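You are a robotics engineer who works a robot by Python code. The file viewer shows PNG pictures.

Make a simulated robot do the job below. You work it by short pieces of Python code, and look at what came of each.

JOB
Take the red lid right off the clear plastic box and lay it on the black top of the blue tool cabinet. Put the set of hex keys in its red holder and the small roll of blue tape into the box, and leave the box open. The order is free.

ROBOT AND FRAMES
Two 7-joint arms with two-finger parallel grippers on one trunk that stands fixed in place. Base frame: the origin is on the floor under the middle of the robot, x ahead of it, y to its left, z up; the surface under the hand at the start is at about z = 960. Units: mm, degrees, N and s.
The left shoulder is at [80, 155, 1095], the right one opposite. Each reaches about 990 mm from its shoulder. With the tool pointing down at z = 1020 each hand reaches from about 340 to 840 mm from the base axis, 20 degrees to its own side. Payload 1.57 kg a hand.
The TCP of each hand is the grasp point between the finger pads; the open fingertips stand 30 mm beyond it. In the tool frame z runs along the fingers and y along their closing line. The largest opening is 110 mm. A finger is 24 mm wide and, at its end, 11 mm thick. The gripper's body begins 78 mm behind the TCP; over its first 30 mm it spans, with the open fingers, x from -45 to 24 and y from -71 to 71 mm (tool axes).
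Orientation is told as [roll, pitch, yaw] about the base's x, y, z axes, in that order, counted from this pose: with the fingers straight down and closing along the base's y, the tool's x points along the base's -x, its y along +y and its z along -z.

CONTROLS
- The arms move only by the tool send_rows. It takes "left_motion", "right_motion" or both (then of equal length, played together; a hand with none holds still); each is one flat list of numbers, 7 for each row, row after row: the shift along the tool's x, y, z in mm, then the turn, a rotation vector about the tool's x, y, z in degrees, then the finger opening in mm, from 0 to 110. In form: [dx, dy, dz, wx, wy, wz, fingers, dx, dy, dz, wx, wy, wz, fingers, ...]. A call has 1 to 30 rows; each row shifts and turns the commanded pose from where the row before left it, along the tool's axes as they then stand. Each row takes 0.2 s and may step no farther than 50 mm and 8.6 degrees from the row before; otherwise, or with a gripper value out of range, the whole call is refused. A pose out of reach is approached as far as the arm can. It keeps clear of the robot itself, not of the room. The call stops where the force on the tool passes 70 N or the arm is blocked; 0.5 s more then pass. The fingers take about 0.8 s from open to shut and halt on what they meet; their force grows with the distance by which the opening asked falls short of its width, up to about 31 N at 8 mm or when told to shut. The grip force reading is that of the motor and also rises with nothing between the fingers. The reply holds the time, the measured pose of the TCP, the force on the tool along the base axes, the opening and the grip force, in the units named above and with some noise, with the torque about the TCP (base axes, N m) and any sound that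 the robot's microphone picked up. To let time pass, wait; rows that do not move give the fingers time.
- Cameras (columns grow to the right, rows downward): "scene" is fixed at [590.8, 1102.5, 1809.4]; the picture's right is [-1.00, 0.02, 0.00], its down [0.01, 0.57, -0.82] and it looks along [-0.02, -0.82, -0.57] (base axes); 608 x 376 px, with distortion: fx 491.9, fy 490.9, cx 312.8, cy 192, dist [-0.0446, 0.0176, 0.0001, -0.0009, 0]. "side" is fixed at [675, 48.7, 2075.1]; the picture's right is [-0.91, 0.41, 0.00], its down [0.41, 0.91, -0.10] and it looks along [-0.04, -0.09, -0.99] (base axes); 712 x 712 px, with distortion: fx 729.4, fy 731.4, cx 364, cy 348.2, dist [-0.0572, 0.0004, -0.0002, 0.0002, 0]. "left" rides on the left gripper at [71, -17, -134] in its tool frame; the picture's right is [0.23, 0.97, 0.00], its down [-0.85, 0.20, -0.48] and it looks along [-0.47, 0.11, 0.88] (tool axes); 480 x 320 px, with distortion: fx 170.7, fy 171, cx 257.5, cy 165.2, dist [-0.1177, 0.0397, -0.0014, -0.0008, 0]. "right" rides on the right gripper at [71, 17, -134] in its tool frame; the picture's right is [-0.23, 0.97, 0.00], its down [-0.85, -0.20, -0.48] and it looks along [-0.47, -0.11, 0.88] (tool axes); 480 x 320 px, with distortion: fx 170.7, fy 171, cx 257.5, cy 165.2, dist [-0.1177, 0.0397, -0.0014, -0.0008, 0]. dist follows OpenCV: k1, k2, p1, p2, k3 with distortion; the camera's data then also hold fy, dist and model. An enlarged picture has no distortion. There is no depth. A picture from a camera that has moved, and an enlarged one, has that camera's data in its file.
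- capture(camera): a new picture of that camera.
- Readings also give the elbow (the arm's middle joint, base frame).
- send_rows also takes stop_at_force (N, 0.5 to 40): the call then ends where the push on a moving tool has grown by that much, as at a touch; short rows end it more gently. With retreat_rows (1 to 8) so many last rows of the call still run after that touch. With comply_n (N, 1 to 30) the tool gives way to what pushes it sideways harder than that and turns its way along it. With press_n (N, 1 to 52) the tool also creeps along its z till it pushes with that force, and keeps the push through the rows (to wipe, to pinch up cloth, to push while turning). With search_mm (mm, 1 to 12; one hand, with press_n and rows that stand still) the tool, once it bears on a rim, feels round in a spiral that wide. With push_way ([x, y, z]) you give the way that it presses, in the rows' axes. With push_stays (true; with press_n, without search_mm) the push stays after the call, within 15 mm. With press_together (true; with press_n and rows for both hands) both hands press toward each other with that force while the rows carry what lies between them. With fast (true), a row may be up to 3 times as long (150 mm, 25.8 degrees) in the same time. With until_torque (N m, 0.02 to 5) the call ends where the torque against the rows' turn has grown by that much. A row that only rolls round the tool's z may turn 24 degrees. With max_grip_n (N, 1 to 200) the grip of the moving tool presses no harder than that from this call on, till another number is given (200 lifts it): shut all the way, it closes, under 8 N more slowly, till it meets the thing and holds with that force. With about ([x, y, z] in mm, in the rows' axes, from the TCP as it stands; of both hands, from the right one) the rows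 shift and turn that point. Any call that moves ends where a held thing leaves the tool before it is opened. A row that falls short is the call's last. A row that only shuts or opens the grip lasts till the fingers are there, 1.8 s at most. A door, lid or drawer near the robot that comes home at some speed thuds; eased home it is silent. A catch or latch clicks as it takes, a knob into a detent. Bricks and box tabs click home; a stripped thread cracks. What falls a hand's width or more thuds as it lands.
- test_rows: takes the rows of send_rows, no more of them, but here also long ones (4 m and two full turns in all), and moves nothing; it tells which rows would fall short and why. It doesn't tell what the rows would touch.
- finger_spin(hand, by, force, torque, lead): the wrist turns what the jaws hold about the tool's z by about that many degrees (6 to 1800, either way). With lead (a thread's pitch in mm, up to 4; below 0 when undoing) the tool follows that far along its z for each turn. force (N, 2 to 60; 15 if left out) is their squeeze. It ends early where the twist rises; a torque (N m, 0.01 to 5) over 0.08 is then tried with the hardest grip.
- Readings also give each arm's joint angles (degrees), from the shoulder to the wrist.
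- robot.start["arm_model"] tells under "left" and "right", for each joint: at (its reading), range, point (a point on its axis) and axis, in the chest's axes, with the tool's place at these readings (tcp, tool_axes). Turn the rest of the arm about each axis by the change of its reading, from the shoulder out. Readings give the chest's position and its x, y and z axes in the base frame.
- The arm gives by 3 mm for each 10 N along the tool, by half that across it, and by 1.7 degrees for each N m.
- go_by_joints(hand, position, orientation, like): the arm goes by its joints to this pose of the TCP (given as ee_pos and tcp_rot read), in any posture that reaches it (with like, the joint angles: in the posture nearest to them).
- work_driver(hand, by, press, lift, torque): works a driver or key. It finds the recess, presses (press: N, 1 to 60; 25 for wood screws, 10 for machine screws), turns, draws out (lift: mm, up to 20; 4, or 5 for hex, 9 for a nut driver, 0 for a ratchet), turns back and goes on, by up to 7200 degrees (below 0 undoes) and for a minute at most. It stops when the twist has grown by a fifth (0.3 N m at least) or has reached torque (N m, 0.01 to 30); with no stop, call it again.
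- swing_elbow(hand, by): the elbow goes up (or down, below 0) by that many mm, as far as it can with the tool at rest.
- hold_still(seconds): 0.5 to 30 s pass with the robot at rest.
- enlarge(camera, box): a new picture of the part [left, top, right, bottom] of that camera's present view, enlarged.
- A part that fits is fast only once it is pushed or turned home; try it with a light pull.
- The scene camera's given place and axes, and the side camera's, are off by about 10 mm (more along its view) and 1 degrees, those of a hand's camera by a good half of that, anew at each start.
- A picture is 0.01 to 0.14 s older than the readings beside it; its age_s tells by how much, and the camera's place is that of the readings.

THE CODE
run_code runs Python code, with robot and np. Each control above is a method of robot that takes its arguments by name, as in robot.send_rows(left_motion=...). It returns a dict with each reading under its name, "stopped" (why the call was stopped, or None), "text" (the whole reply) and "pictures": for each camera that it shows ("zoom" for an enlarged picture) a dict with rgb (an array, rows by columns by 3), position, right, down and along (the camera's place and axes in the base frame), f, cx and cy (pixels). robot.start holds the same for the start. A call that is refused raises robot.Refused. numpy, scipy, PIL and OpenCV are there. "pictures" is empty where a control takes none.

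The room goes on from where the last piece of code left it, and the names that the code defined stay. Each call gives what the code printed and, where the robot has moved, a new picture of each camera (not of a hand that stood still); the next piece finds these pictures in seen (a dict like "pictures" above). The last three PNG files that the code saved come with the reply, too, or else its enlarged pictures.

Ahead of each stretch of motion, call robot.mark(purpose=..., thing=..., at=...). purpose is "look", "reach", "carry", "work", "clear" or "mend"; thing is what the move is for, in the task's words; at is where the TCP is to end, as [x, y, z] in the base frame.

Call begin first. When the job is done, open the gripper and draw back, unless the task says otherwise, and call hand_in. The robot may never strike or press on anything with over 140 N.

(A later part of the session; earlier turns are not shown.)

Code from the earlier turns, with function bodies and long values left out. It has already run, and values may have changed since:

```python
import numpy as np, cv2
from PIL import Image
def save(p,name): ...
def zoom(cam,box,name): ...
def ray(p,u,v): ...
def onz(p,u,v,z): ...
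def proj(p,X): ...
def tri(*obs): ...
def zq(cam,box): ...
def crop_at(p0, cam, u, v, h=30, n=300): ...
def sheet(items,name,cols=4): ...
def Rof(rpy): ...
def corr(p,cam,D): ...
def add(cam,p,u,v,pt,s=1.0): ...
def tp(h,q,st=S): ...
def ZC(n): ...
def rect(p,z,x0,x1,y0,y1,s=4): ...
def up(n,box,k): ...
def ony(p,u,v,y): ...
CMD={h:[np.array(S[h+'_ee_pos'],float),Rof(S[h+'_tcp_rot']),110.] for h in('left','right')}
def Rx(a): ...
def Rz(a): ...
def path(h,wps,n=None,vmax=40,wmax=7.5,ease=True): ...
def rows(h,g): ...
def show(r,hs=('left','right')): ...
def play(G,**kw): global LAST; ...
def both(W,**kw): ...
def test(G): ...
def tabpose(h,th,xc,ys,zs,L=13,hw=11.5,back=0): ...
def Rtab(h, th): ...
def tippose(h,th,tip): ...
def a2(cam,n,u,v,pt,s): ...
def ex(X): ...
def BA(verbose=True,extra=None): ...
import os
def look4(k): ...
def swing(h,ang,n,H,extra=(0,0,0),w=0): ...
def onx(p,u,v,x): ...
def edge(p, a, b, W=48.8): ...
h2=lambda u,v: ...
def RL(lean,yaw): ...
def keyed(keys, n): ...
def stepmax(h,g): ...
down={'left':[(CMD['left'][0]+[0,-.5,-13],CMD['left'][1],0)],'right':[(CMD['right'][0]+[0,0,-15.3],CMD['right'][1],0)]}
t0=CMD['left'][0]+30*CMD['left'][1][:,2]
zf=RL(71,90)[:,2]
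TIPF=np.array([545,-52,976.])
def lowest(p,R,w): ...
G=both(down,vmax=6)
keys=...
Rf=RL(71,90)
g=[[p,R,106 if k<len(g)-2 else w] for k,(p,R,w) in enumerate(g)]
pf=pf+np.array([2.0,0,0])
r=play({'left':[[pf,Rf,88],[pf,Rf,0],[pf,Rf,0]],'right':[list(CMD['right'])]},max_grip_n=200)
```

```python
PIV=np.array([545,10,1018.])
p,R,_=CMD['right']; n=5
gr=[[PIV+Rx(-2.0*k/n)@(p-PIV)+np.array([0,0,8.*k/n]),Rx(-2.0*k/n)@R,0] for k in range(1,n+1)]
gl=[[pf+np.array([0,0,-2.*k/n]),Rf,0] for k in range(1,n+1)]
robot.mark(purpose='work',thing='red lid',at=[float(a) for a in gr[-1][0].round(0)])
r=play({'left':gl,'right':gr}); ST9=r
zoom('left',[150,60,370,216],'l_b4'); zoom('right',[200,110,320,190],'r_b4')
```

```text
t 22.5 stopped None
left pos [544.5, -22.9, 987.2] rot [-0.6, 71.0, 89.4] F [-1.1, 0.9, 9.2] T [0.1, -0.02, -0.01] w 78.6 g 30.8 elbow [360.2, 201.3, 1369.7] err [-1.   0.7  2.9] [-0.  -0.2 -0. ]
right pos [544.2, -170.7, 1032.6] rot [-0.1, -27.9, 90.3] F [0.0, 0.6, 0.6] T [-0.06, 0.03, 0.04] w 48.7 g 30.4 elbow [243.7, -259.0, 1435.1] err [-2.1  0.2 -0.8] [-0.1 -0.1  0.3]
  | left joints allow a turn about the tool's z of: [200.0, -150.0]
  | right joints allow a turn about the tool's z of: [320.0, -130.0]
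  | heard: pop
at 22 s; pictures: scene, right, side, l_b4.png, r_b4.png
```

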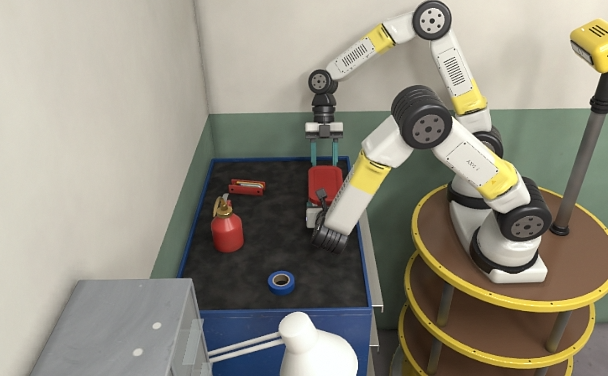

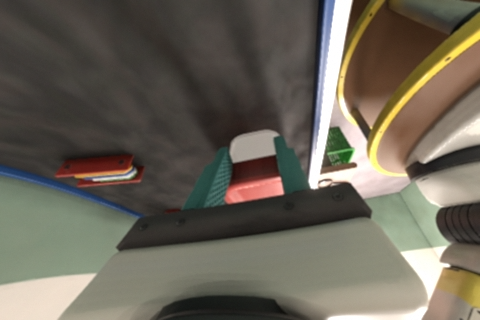

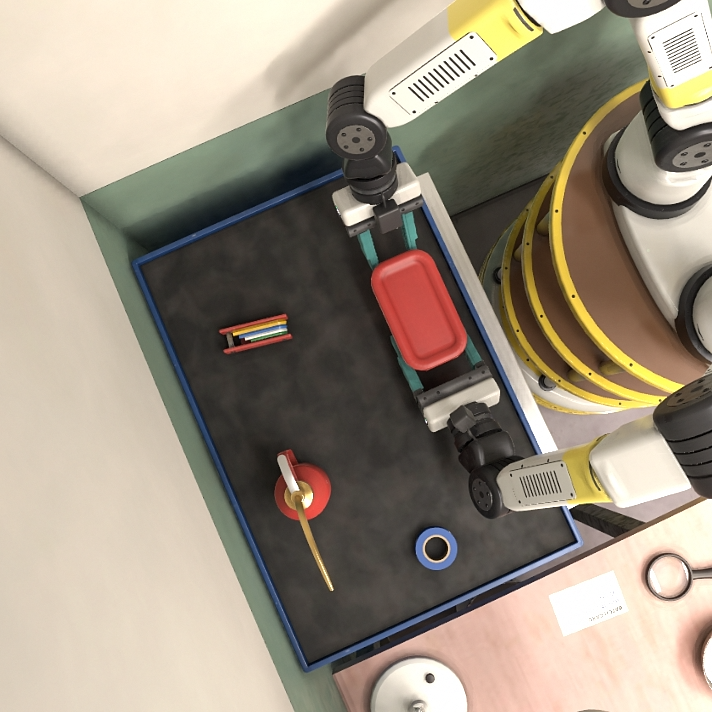

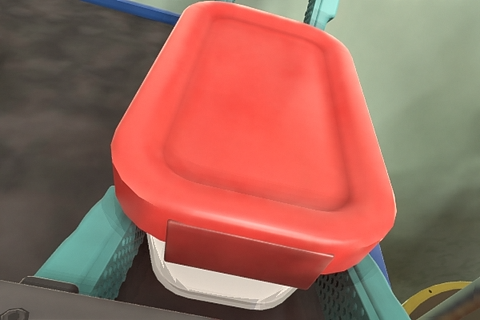

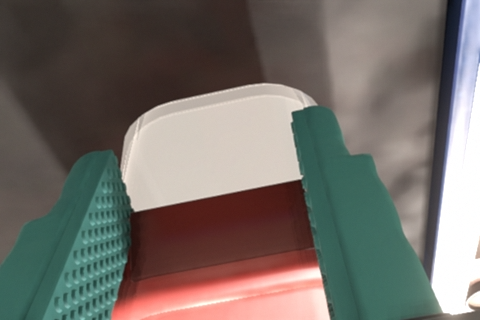

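```python
p0=np.array([545.7,-171.2,1019.2]); Rr30=Rtab('right',30); TB=np.array([545.4,-154.3,1002.5])
def lidpose(tb,beta): return np.array(tb,float)+Rx(-beta)@(p0-TB),Rx(-beta)@Rr30
a=lidpose([547,-154,1048],2); b=lidpose([600,-150,1058],2.5); c=lidpose([672,-118,1030],4); d=lidpose([682,-95,978],5.5)
gr=path('right',[(*a,0),(*b,0),(*c,0),(*d,0)],n=19)
t0=CMD['left'][0]+30*CMD['left'][1][:,2]
TAPE=np.array([659.8,259.5,980.])
keys=[(0,t0+[0,0,2.5],71,90,106),(3,t0-zf*55+[0,0,12],68,90,106),(6,[552,70,1035],54,80,104),(12,[612,200,1062],22,38,96),(18,[TAPE[0],TAPE[1],1025],0,0,88)]
gl=[[CMD['left'][0],Rf,0]]*3+[[CMD['left'][0]+[0,0,2.5],Rf,106]]*4+keyed(keys,19)
print(len(gl),stepmax('left',gl),stepmax('right',gr))
for k,(p,R,w) in enumerate(gl):
    P=lowest(p,R,w); pr_,Rr_,_=gr[min(k,len(gr)-1)]
    print(k,p.round(0),'minz',P[:,2].min().round(0),'maxx',P[:,0].max().round(0),'tip miny',P[:4,1].min().round(0),'| lid far tab',(pr_+Rr_@Rr30.T@(np.array([545,13.7,1002.5])-p0)).round(0),'rtip',lowest(pr_,Rr_,49)[:4,2].min().round(0))
test({'left':gl,'right':gr+[gr[-1]]*(len(gl)-len(gr))})
```

```text
26 (np.float64(25.3), np.float64(9.08)) (np.float64(16.7), np.float64(0.37))
0 [546. -24. 984.] minz 963.0 maxx 616.0 tip miny -56.0 | lid far tab [ 546.   13. 1015.] rtip 1006.0
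1 [546. -24. 984.] minz 963.0 maxx 616.0 tip miny -56.0 | lid far tab [ 546.   13. 1027.] rtip 1018.0
2 [546. -24. 984.] minz 963.0 maxx 616.0 tip miny -56.0 | lid far tab [ 546.   14. 1039.] rtip 1030.0
3 [546. -24. 987.] minz 966.0 maxx 616.0 tip miny -56.0 | lid far tab [ 549.   14. 1045.] rtip 1036.0
4 [546. -24. 987.] minz 966.0 maxx 616.0 tip miny -56.0 | lid far tab [ 561.   15. 1048.] rtip 1039.0
5 [546. -24. 987.] minz 966.0 maxx 616.0 tip miny -56.0 | lid far tab [ 577.   16. 1050.] rtip 1042.0
6 [546. -24. 987.] minz 966.0 maxx 616.0 tip miny -56.0 | lid far tab [ 594.   17. 1051.] rtip 1043.0
7 [546.  -9. 995.] minz 974.0 maxx 616.0 tip miny -41.0 | lid far tab [ 607.   19. 1050.] rtip 1043.0
8 [ 546.    7. 1004.] minz 983.0 maxx 616.0 tip miny -25.0 | lid far tab [ 621.   23. 1047.] rtip 1041.0
9 [ 546.   25. 1014.] minz 992.0 maxx 616.0 tip miny -8.0 | lid far tab [ 635.   28. 1043.] rtip 1037.0
10 [ 546.   44. 1025.] minz 1001.0 maxx 618.0 tip miny 12.0 | lid far tab [ 648.   34. 1037.] rtip 1032.0
11 [ 548.   66. 1038.] minz 1009.0 maxx 621.0 tip miny 32.0 | lid far tab [ 660.   40. 1031.] rtip 1027.0
12 [ 551.   87. 1050.] minz 1015.0 maxx 625.0 tip miny 51.0 | lid far tab [ 668.   46. 1023.] rtip 1020.0
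13 [ 555.  108. 1058.] minz 1019.0 maxx 630.0 tip miny 68.0 | lid far tab [ 673.   51. 1016.] rtip 1013.0
14 [ 562.  129. 1066.] minz 1023.0 maxx 637.0 tip miny 85.0 | lid far tab [ 676.   57. 1005.] rtip 1004.0
15 [ 572.  150. 1074.] minz 1027.0 maxx 647.0 tip miny 102.0 | lid far tab [679.  62. 992.] rtip 992.0
16 [ 584.  170. 1080.] minz 1031.0 maxx 656.0 tip miny 117.0 | lid far tab [681.  67. 977.] rtip 978.0
17 [ 595.  188. 1085.] minz 1036.0 maxx 665.0 tip miny 131.0 | lid far tab [682.  71. 966.] rtip 968.0
18 [ 606.  203. 1089.] minz 1040.0 maxx 671.0 tip miny 143.0 | lid far tab [682.  72. 962.] rtip 964.0
19 [ 615.  215. 1090.] minz 1043.0 maxx 676.0 tip miny 153.0 | lid far tab [682.  72. 962.] rtip 964.0
20 [ 623.  225. 1089.] minz 1044.0 maxx 679.0 tip miny 163.0 | lid far tab [682.  72. 962.] rtip 964.0
21 [ 631.  235. 1086.] minz 1044.0 maxx 681.0 tip miny 172.0 | lid far tab [682.  72. 962.] rtip 964.0
22 [ 639.  243. 1081.] minz 1042.0 maxx 687.0 tip miny 181.0 | lid far tab [682.  72. 962.] rtip 964.0
23 [ 646.  251. 1074.] minz 1038.0 maxx 694.0 tip miny 190.0 | lid far tab [682.  72. 962.] rtip 964.0
24 [ 653.  256. 1065.] minz 1032.0 maxx 700.0 tip miny 198.0 | lid far tab [682.  72. 962.] rtip 964.0
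25 [ 660.  260. 1055.] minz 1025.0 maxx 705.0 tip miny 204.0 | lid far tab [682.  72. 962.] rtip 964.0
every row is in reach
at 22 s; pictures: scene, side
```

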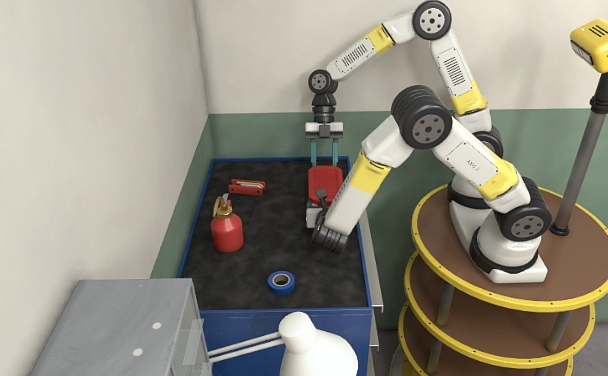

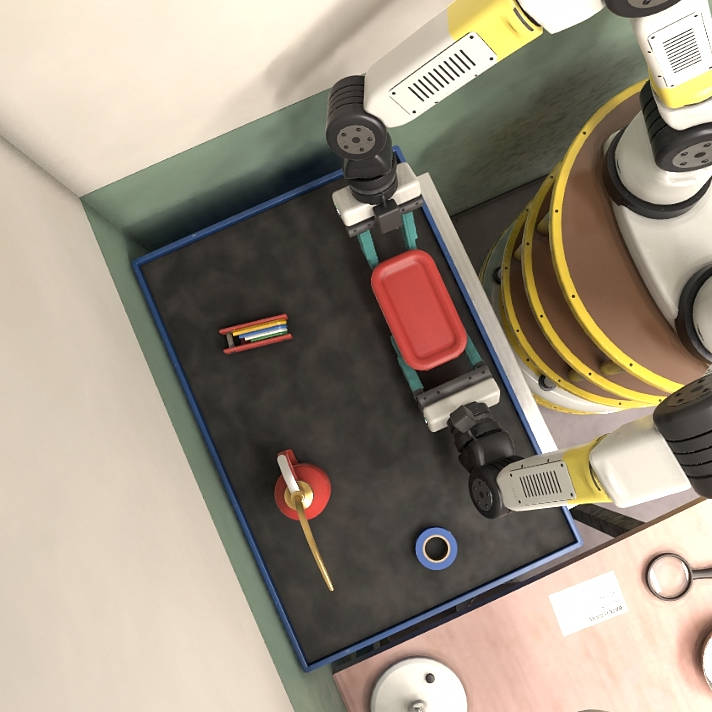

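```python
a=lidpose([547,-155,1048],2); b=lidpose([610,-155,1058],2.5); c=lidpose([679,-125,1035],4); d=lidpose([683,-72,977.5],5.5)
gr=path('right',[(*a,0),(*b,0),(*c,0),(*d,0)],n=15)
gl=[[CMD['left'][0],Rf,0]]*3+[[CMD['left'][0]+[0,0,2.5],Rf,0]]
for p,R,w in gr: print((p+R@Rr30.T@(np.array([545,13.7,1002.5])-p0)).round(0),end=' ')
print(stepmax('right',gr))
robot.mark(purpose='carry',thing='red lid',at=[float(a) for a in d[0].round(0)])
r=play({'left':gl,'right':gr}); ST10=r
zoom('scene',[235,165,355,240],'sc_l1'); zoom('left',[0,40,360,280],'l_l1')
```

```text
[ 546.   13. 1017.] [ 546.   13. 1033.] [ 548.   13. 1044.] [ 564.   13. 1048.] [ 589.   13. 1050.] [ 611.   13. 1051.] [ 632.   16. 1047.] [ 653.   23. 1041.] [ 671.   33. 1032.] [ 679.   43. 1023.] [ 680.   54. 1012.] [682.  66. 997.] [682.  80. 980.] [683.  91. 967.] [683.  95. 961.] (np.float64(24.7), np.float64(0.42))
t 25.9 stopped None
left pos [544.5, -23.0, 987.4] rot [-0.4, 71.1, 89.8] F [-0.6, 0.1, 0.1] T [0.05, 0.01, -0.02] w 78.6 g 30.7 elbow [360.3, 204.0, 1368.7] err [-1.   0.6  0.6] [-0.1 -0.1  0.2]
right pos [682.1, -88.3, 996.7] rot [0.1, -24.4, 90.1] F [-1.2, -0.6, 0.8] T [-0.03, -0.02, -0.03] w 48.7 g 30.8 elbow [361.7, -214.7, 1363.4] err [-1.2 -1.1  1. ] [-0.1  0.1  0.1]
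  | left joints allow a turn about the tool's z of: [200.0, -140.0]
  | right joints allow a turn about the tool's z of: [300.0, -120.0]
at 26 s; pictures: scene, right, side, sc_l1.png, l_l1.png
```

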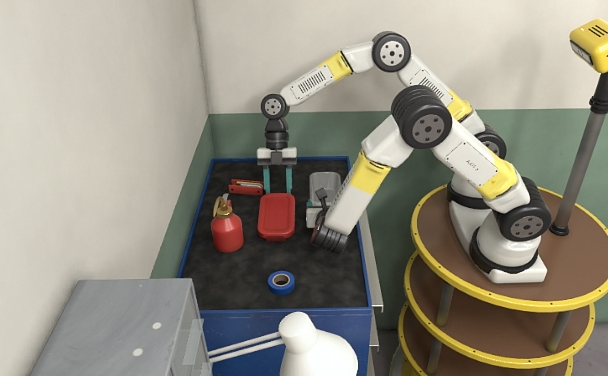

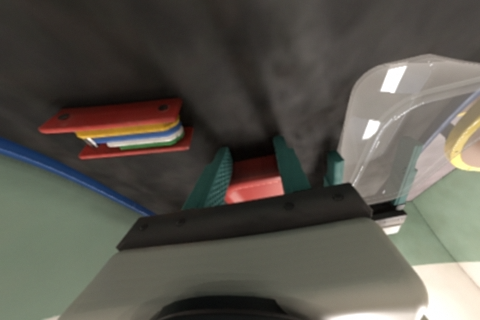

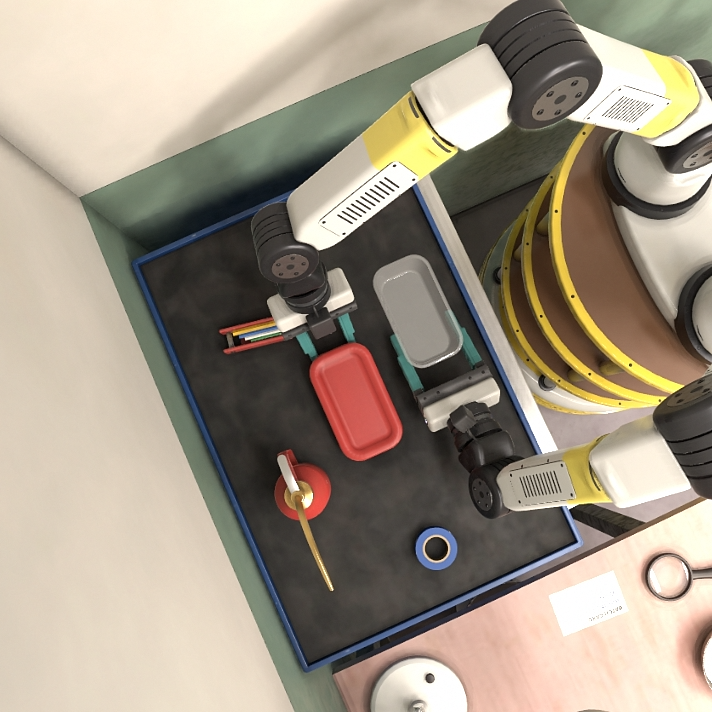

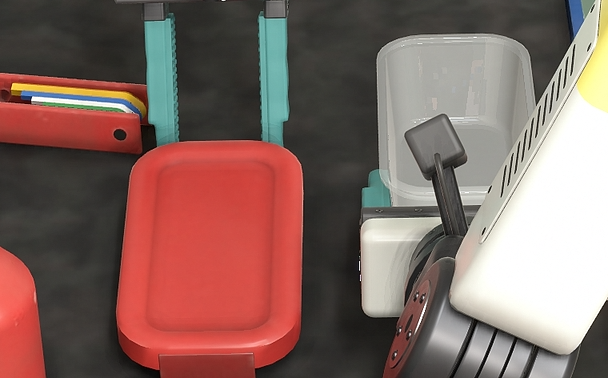

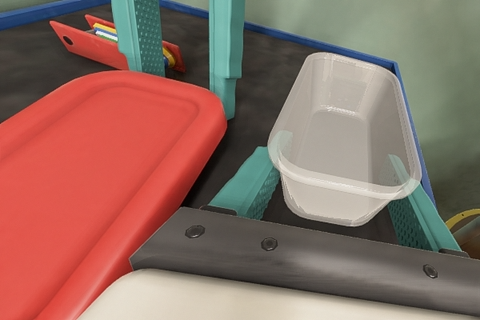

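```python
zoom('side',[355,245,485,375],'sd_open'); zoom('right',[20,70,220,203],'r_hex')
im=rect(ZC('sd_open'),1024,485,605,-170,30,4); Image.fromarray(im).save('rect.png')
print([tri((ZC('sd_hex'),*a),(ZC('sc_hex'),*b))[0] for a,b in [((137,328),(188,147)),((533,233),(438,166)),((164,447),(164,189)),((562,350),(419,210))]])
```

```text
[array([ 826.3, -167.9,  987.6]), array([ 724.1, -149.1,  988.6]), array([ 832. , -136.9,  987.9]), array([ 729.5, -118.5,  988.1])]
at 26 s; pictures: sd_open.png, r_hex.png, rect.png
```

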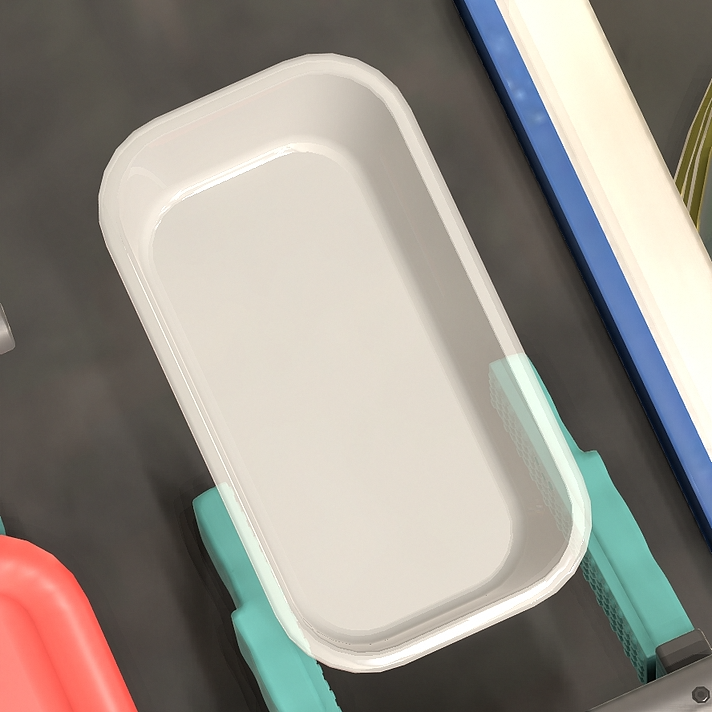

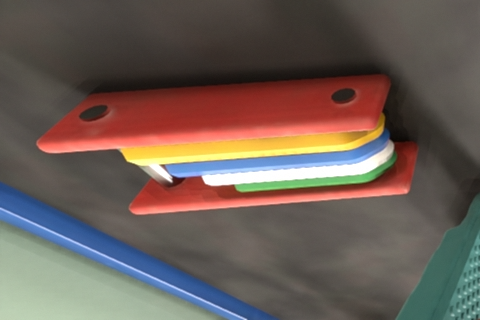

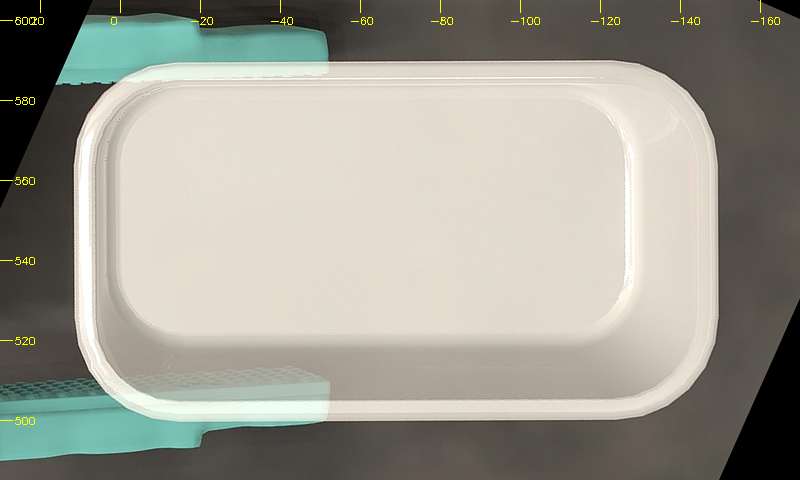

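```python
robot.mark(purpose='clear',thing='red lid',at=[float(a) for a in (CMD['right'][0]+[0,0,-2]).round(0)])
pr=CMD['right'][0]+[0,0,-2]; Rr=CMD['right'][1]; pl=CMD['left'][0]
r=play({'right':[[pr,Rr,0],[pr,Rr,50],[pr,Rr,60]],'left':[[pl,Rf,0],[pl,Rf,90],[pl,Rf,104]]})
HEX=np.array([778,-143.1,961.]); HY=-10.3
t0=CMD['left'][0]+30*CMD['left'][1][:,2]
keys=[(0,t0,71,90,104),(3,t0-zf*55+[0,0,12],68,90,104),(6,[552,70,1035],55,79,102),(12,[612,200,1062],24,39,96),(18,[TAPE[0],TAPE[1],1012],0,0,84)]
gl=keyed(keys,21)
t1=pr+30*Rr[:,2]
keys=[(0,t1,-24.5,90,60),(2,t1+[0,-10,24],-24,89,60),(5,[692,-105,1035],-20,74,60),(11,[745,-133,1050],-9,29,60),(17,[HEX[0],HEX[1],1012],0,HY,60)]
gr=keyed(keys,21)
print(stepmax('left',gl),stepmax('right',gr), np.abs(RL(-24.5,90)-Rr).max())
for k,(p,R,w) in enumerate(gr[:8]):
    P=lowest(p,R,w)[:4]; print(k,P.min(0).round(0),P.max(0).round(0))
test({'left':gl,'right':gr})
zoom('scene',[235,165,355,250],'sc_l2')
```

```text
t 27.6 stopped None
left pos [544.9, -23.2, 987.5] rot [0.1, 71.0, 90.1] F [0.0, 0.4, -0.3] T [0.01, -0.02, -0.02] w 104.4 g 0.0 elbow [360.3, 204.0, 1368.7] err [-0.6  0.4  0.7] [-0.  0.  0.]
right pos [683.3, -87.1, 993.5] rot [-0.1, -24.2, 90.2] F [-0.2, 0.3, 0.1] T [0.0, 0.02, 0.05] w 59.9 g 0.2 elbow [361.7, -214.7, 1363.4] err [-0.   0.1 -0.2] [-0.3 -0.1  0.2]
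  | left joints allow a turn about the tool's z of: [200.0, -140.0]
  | right joints allow a turn about the tool's z of: [300.0, -120.0]
(np.float64(22.5), np.float64(7.79)) (np.float64(15.5), np.float64(6.72)) 1.1102230246251565e-16
0 [642. -90. 971.] [724. -67. 981.]
1 [642. -94. 980.] [724. -71. 991.]
2 [ 642. -100.  991.] [ 725.  -75. 1002.]
3 [ 643. -107. 1005.] [ 727.  -79. 1017.]
4 [ 646. -116. 1018.] [ 731.  -81. 1032.]
5 [ 649. -125. 1026.] [ 734.  -83. 1042.]
6 [ 653. -133. 1030.] [ 738.  -85. 1046.]
7 [ 660. -141. 1033.] [ 744.  -86. 1050.]
every row is in reach
at 28 s; pictures: scene, right, left, side, sc_l2.png
```

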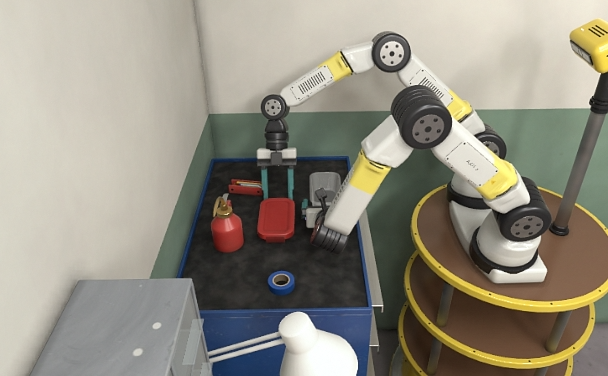

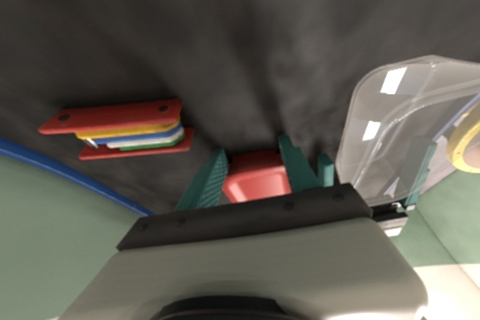

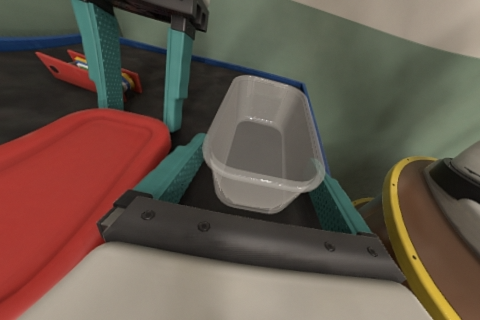

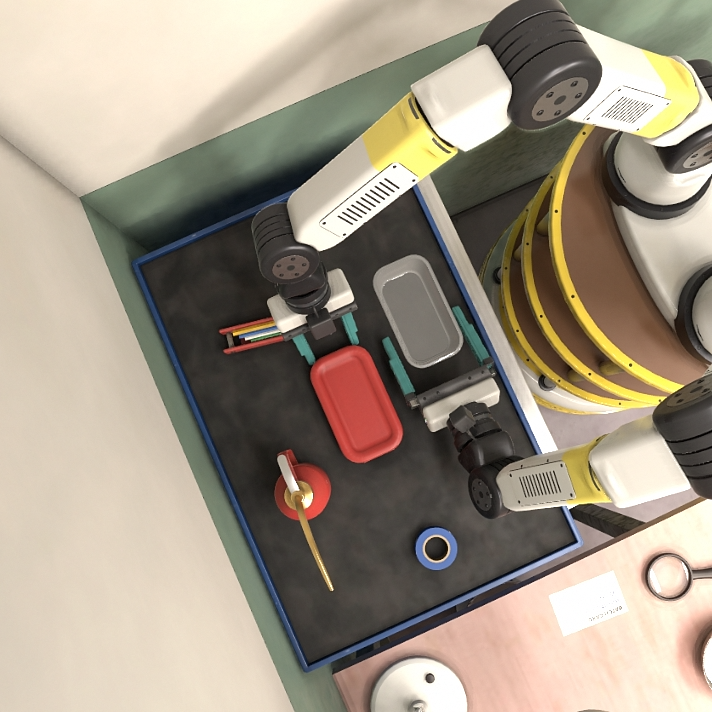

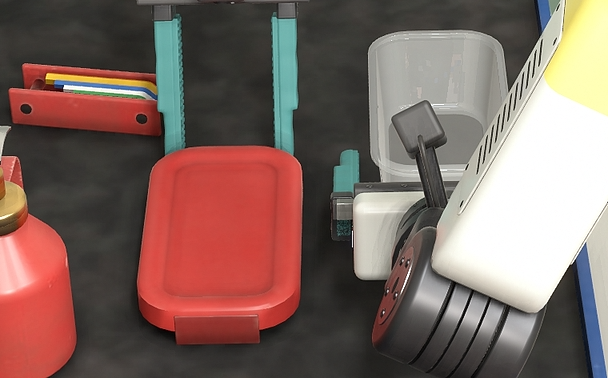

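```python
robot.mark(purpose='reach',thing='set of hex keys and roll of blue tape',at=[778,-143,996])
r=play({'left':gl,'right':gr}); ST11=r
zoom('left',[180,80,340,187],'l_tp'); zoom('right',[180,100,340,207],'r_hx')
Image.fromarray(np.vstack([up('l_tp',[0,0,480,320],2),up('r_hx',[0,0,480,320],2)])).save('a.png'); os.remove('l_tp.png'); os.remove('r_hx.png')
print('tape pred',(proj(ZC('l_tp'),TAPE)*2).round(0))
print('hex pred',(proj(ZC('r_hx'),[[826.3,-167.9,987.6],[724.1,-149.1,988.6],[832,-136.9,987.9],[729.5,-118.5,988.1]])*2+[0,640]).round(0))
```

```text
t 32.5 stopped None
left pos [661.6, 259.6, 1042.5] rot [0.0, 0.2, -0.2] F [0.0, 0.2, -1.0] T [-0.02, 0.01, -0.04] w 84.2 g 0.0 elbow [329.9, 193.0, 1398.1] err [1.8 0.1 0.5] [ 0.   0.2 -0.2]
right pos [777.3, -142.5, 1043.2] rot [0.1, 0.1, -10.3] F [-0.1, 0.3, 0.0] T [0.01, 0.01, 0.02] w 59.9 g 0.1 elbow [423.4, -133.0, 1286.0] err [-0.7  0.6  1.2] [ 0.1  0.1 -0. ]
  | left joints allow a turn about the tool's z of: [180.0, -220.0]
  | right joints allow a turn about the tool's z of: [170.0, -190.0]
tape pred [[471. 387.]]
hex pred [[ 420. 1112.]
 [ 289.  657.]
 [ 552. 1088.]
 [ 451.  617.]]
at 32 s; pictures: scene, right, left, side, a.png
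```

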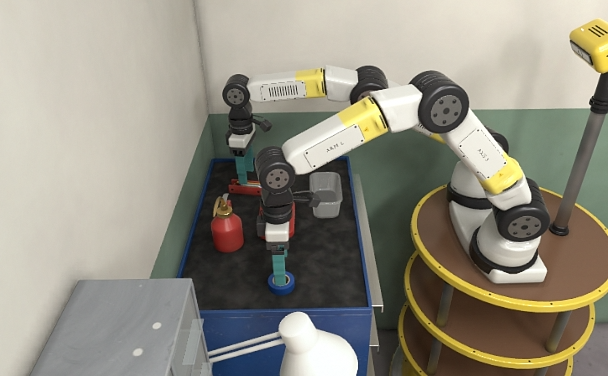

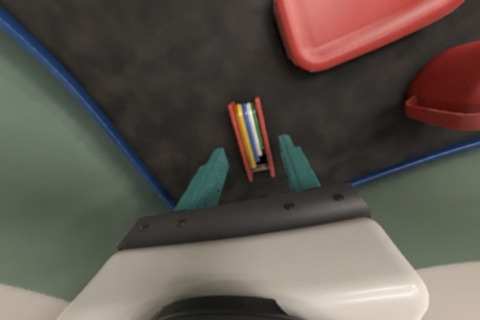

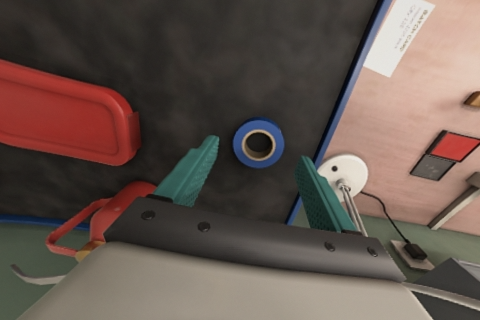

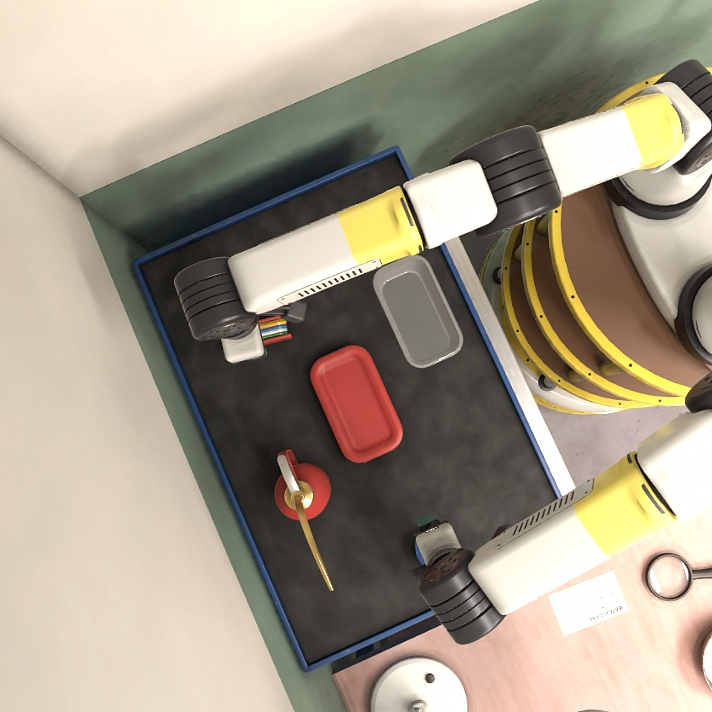

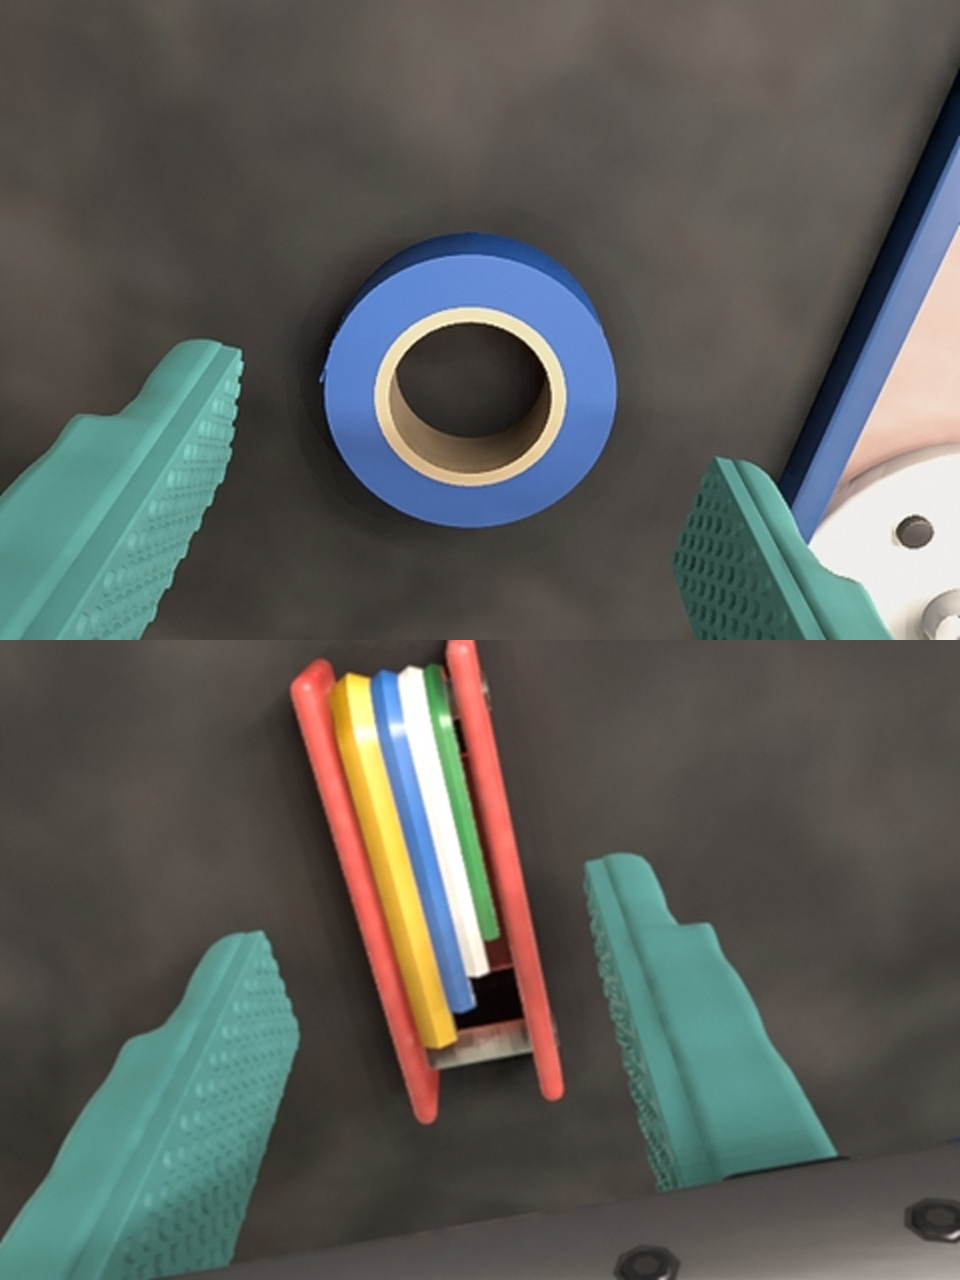

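```python
print(onz(ZC('l_tp'),235,198,980).round(1),[onz(ZC('r_hx'),u/2,(v-640)/2,988).round(1) for u,v in[(424,1120),(298,678),(555,1098),(456,644)]])
pl=np.array([660,259.6,995.]); Rl=RL(0,0); pr=np.array([779.5,-143.4,998.5]); Rr=RL(0,HY)
G=both({'left':[(pl,Rl,78)],'right':[(pr,Rr,52)]},vmax=16)
for h,p,R in(('left',pl,Rl),('right',pr,Rr)): G[h]+=[[p,R,G[h][-1][2]]]
robot.mark(purpose='reach',thing='set of hex keys and roll of blue tape',at=[float(a) for a in pr.round(0)])
G['left']+=[[pl,Rl,0]]*2; G['right']+=[[pr,Rr,0]]*2
r=play(G,max_grip_n=22); ST12=r
zoom('left',[180,100,340,207],'l_tp2'); zoom('right',[170,90,350,210],'r_hx2')
```

```text
[661.7 259.8 980. ] [array([ 828.4, -167.8,  988. ]), array([ 728.1, -149.3,  988. ]), array([ 834.7, -137.1,  988. ]), array([ 734.2, -119.4,  988. ])]
t 36.5 stopped None
left pos [659.4, 258.0, 995.2] rot [-0.1, -0.2, -0.1] F [0.0, 0.0, -0.2] T [-0.01, 0.03, 0.01] w 60.9 g 17.2 elbow [342.8, 193.6, 1385.6] err [-0.6 -1.6  0.2] [-0.1 -0.2 -0.1]
right pos [777.5, -142.5, 998.8] rot [0.1, -0.3, -10.2] F [-0.2, 0.1, 2.9] T [0.03, 0.14, 0.03] w 35.6 g 18.1 elbow [425.0, -129.6, 1281.5] err [-2.   0.9  0.3] [ 0.  -0.3  0.1]
  | left joints allow a turn about the tool's z of: [190.0, -220.0]
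  | right joints allow a turn about the tool's z of: [180.0, -190.0]
at 36 s; pictures: scene, right, left, side, l_tp2.png, r_hx2.png
```

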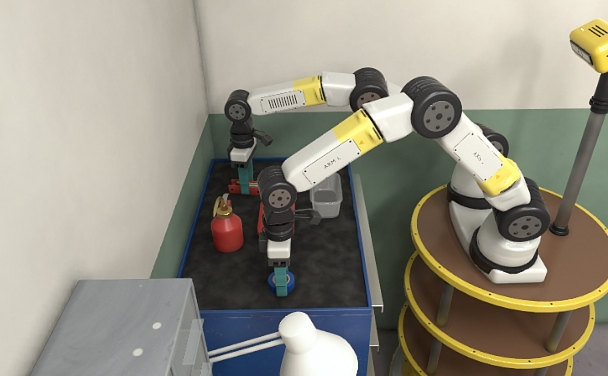

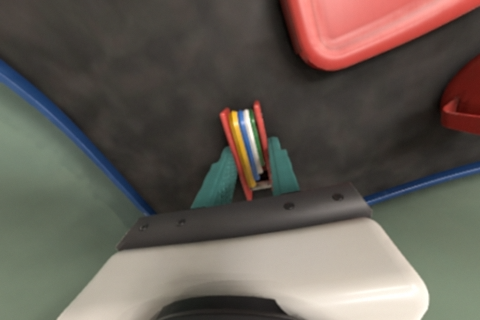

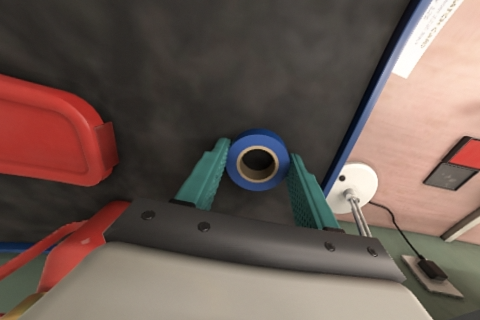

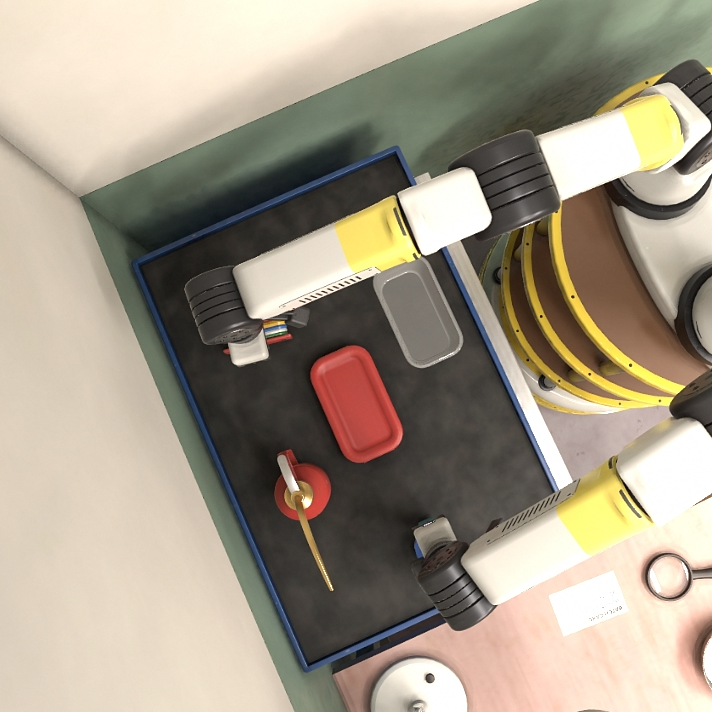

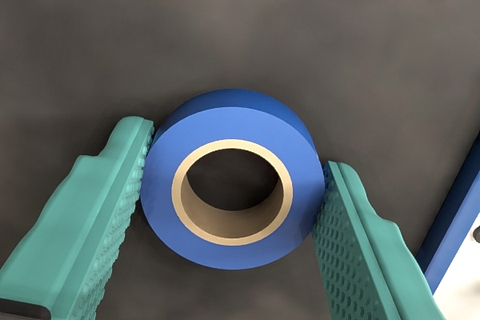

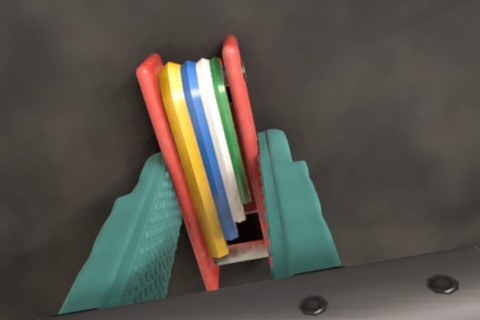

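```python
t1=CMD['right'][0]+30*CMD['right'][1][:,2]
BOX=np.array([545,-69.])
keys=[(0,t1,0,HY,0),(1,t1+[0,0,10],0,HY,0),(3,t1+[-15,3,52],0,-18,0),(8,[650,-108,1072],0,-53,0),(13,[556,-70,1062],0,-86,0),(15,[545.3,-66.5,1040],0,-90,0)]
gr=keyed(keys,15); print(stepmax('right',gr))
robot.mark(purpose='carry',thing='set of hex keys',at=[545,-66,1001])
r=play({'right':gr}); ST13=r
zoom('right',[160,70,360,203],'r_in'); zoom('scene',[285,160,365,225],'sc_in')
```

```text
(np.float64(29.8), np.float64(7.82))
t 40.6 stopped None
left pos [659.3, 258.0, 995.0] rot [-0.1, -0.2, -0.1] F [0.2, -0.9, -0.2] T [0.02, 0.05, -0.01] w 60.9 g 16.8 elbow [345.3, 193.6, 1384.9] err [-0.7 -1.6  0. ] [-0.1 -0.2 -0.1]
right pos [544.4, -66.4, 1068.7] rot [0.1, 0.0, -89.9] F [1.2, -0.5, -2.0] T [-0.02, 0.01, 0.03] w 35.6 g 19.0 elbow [219.8, -78.3, 1455.9] err [-0.9  0.1 -1.3] [ 0.  -0.1  0.1]
  | right joints allow a turn about the tool's z of: [110.0, -290.0]
at 41 s; pictures: scene, right, side, r_in.png, sc_in.png
```

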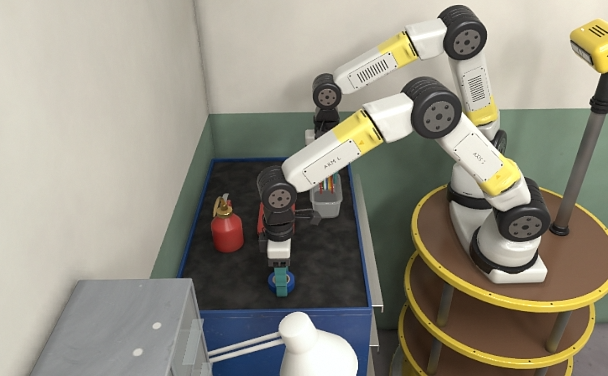

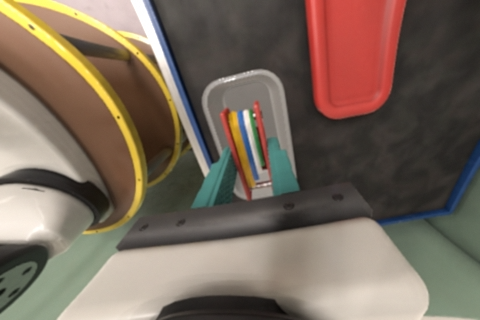

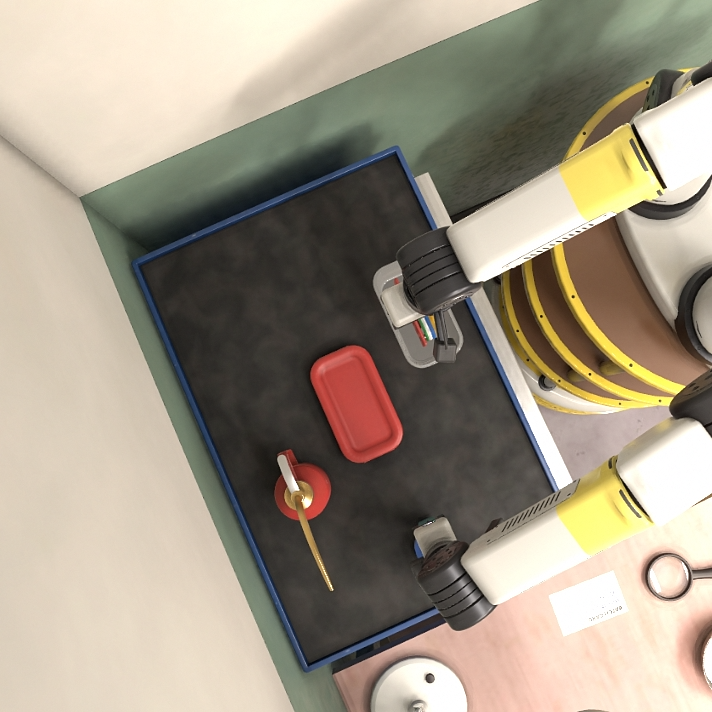

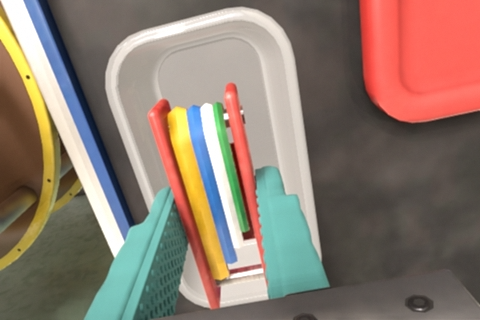

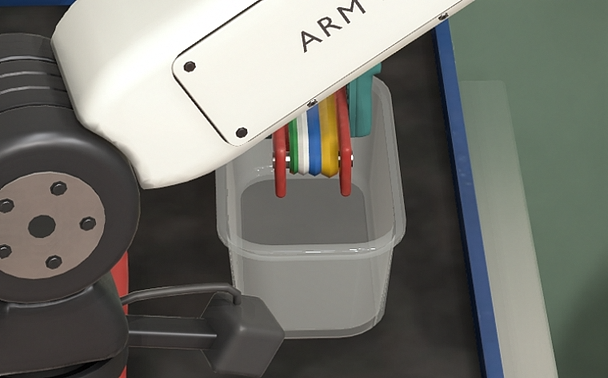

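```python
Rr=RL(0,-90)
g=path('right',[([545.6,-66.5,1010],Rr,0)],vmax=18)
r=play({'right':g})
if not r['stopped'] and abs(r['right_wrist_force'][2]+2)<3:
    g=path('right',[([545.6,-66.5,998],Rr,0)],vmax=3,ease=False)
    r=play({'right':g},stop_at_force=3)
zoom('right',[160,70,360,203],'r_in2'); zoom('scene',[285,160,365,225],'sc_in2')
```

```text
t 41.8 stopped None
left pos [659.3, 258.1, 994.9] rot [-0.1, -0.2, -0.1] F [0.1, 0.3, 0.2] T [0.0, -0.04, 0.05] w 60.9 g 16.9 elbow [346.6, 191.0, 1383.9] err [-0.7 -1.5 -0.1] [-0.1 -0.2 -0.1]
right pos [544.7, -66.9, 1008.4] rot [0.1, -0.1, -89.9] F [0.3, -0.8, -1.7] T [0.02, -0.01, 0.0] w 35.6 g 18.2 elbow [244.2, -62.0, 1439.7] err [-0.9 -0.4 -1.6] [-0.1 -0.1  0.1]
  | right joints allow a turn about the tool's z of: [110.0, -330.0]
t 43.1 stopped stopped in row 4 (right hand): the force on the tool changed by as much as was asked; the commanded pose now lies on the row's line, as far along as the tool got
left pos [659.4, 258.1, 994.9] rot [-0.1, -0.2, -0.1] F [-0.7, 0.8, -0.3] T [0.0, -0.03, 0.0] w 60.9 g 16.2 elbow [343.3, 195.9, 1383.3] err [-0.6 -1.5 -0.1] [-0.1 -0.2 -0.1]
right pos [544.4, -68.0, 1003.4] rot [0.1, -0.1, -89.9] F [0.7, -0.5, 0.0] T [0.01, -0.01, 0.02] w 35.6 g 18.0 elbow [247.7, -60.0, 1441.2] err [0. 0. 0.] [0. 0. 0.]
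  | right joints allow a turn about the tool's z of: [110.0, -330.0]
  | stopped in row 4 (right hand): the force on the tool changed by as much as was asked; the commanded pose now lies on the row's line, as far along as the tool got
at 43 s; pictures: scene, right, side, r_in2.png, sc_in2.png
```

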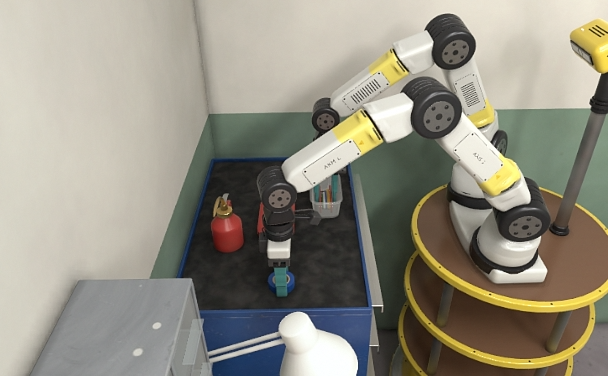

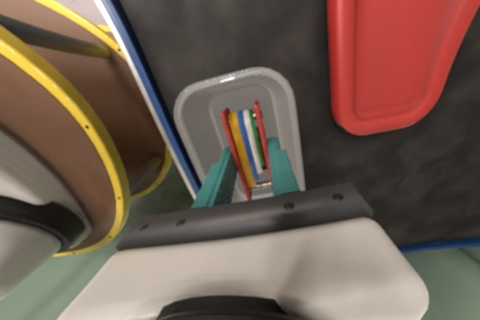

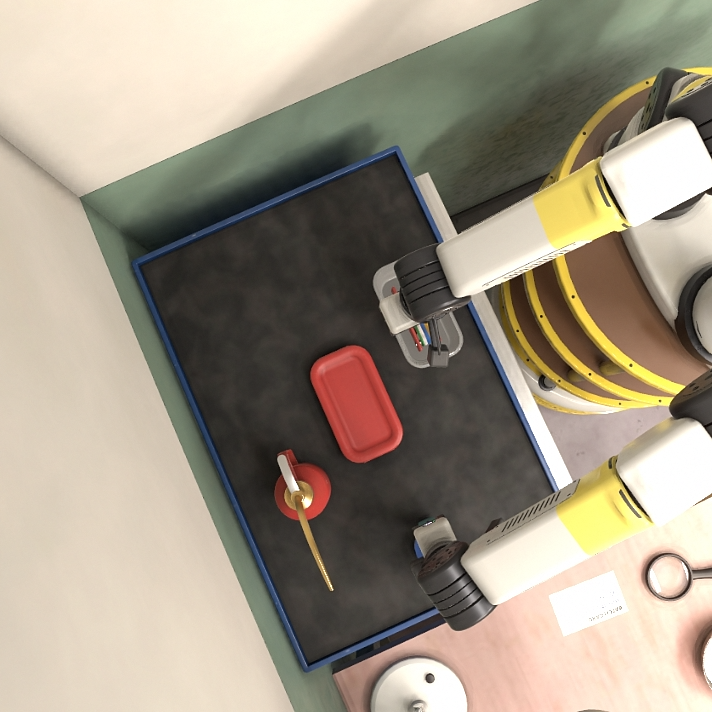

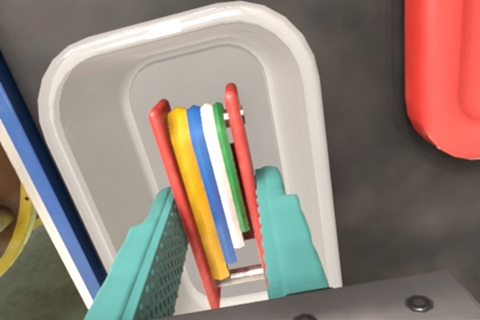

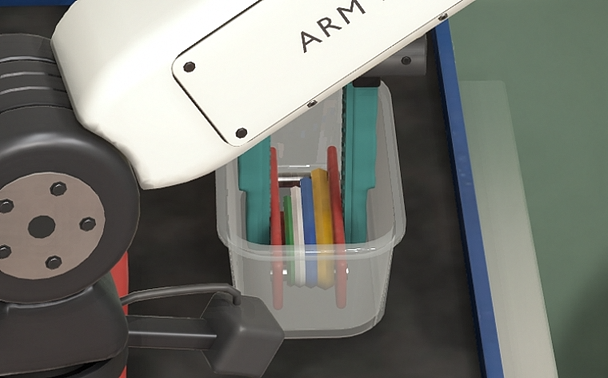

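```python
p=CMD['right'][0]+[0.3,0,0]; Rr=CMD['right'][1]
robot.mark(purpose='clear',thing='set of hex keys',at=[530,-275,1150])
r=play({'right':[[p,Rr,41.5]]})
gr=path('right',[(p+[0,0,40],Rr,41.5),(p+[0,-3,80],Rr,41.5),([538,-150,1130],Rr,55),([530,-275,1150],Rr,70)],vmax=30)
t0=CMD['left'][0]+[0,0,-30]
keys=[(0,t0,0,0,0),(1,t0+[0,0,10],0,0,0),(3,t0+[-8,-15,55],0,0,0),(8,[590,90,1075],0,0,0),(13,[548,-55,1066],0,0,0),(15,[545.3,-69,1040],0,0,0)]
gl=keyed(keys,15)
gl=[list(CMD['left'])]*3+gl
print(len(gr),len(gl),stepmax('left',gl),r['right_width'])
test({'left':gl,'right':gr+[gr[-1]]*(len(gl)-len(gr))})
```

```text
t 43.6 stopped None
left pos [659.3, 258.1, 995.0] rot [-0.1, -0.2, -0.1] F [-0.6, 0.6, -0.5] T [-0.01, 0.01, 0.0] w 60.9 g 16.2 elbow [343.3, 195.9, 1383.3] err [-0.7 -1.5  0. ] [-0.1 -0.2 -0.1]
right pos [544.4, -67.5, 1003.6] rot [0.0, -0.1, -89.9] F [0.9, 0.3, -1.3] T [-0.02, -0.02, 0.01] w 41.9 g 0.0 elbow [247.7, -60.0, 1441.2] err [-0.3  0.5  0.2] [-0.   0.1 -0. ]
  | right joints allow a turn about the tool's z of: [110.0, -330.0]
13 18 (np.float64(40.8), np.float64(0.0)) 41.9
every row is in reach
at 44 s; pictures: scene, right, side
```

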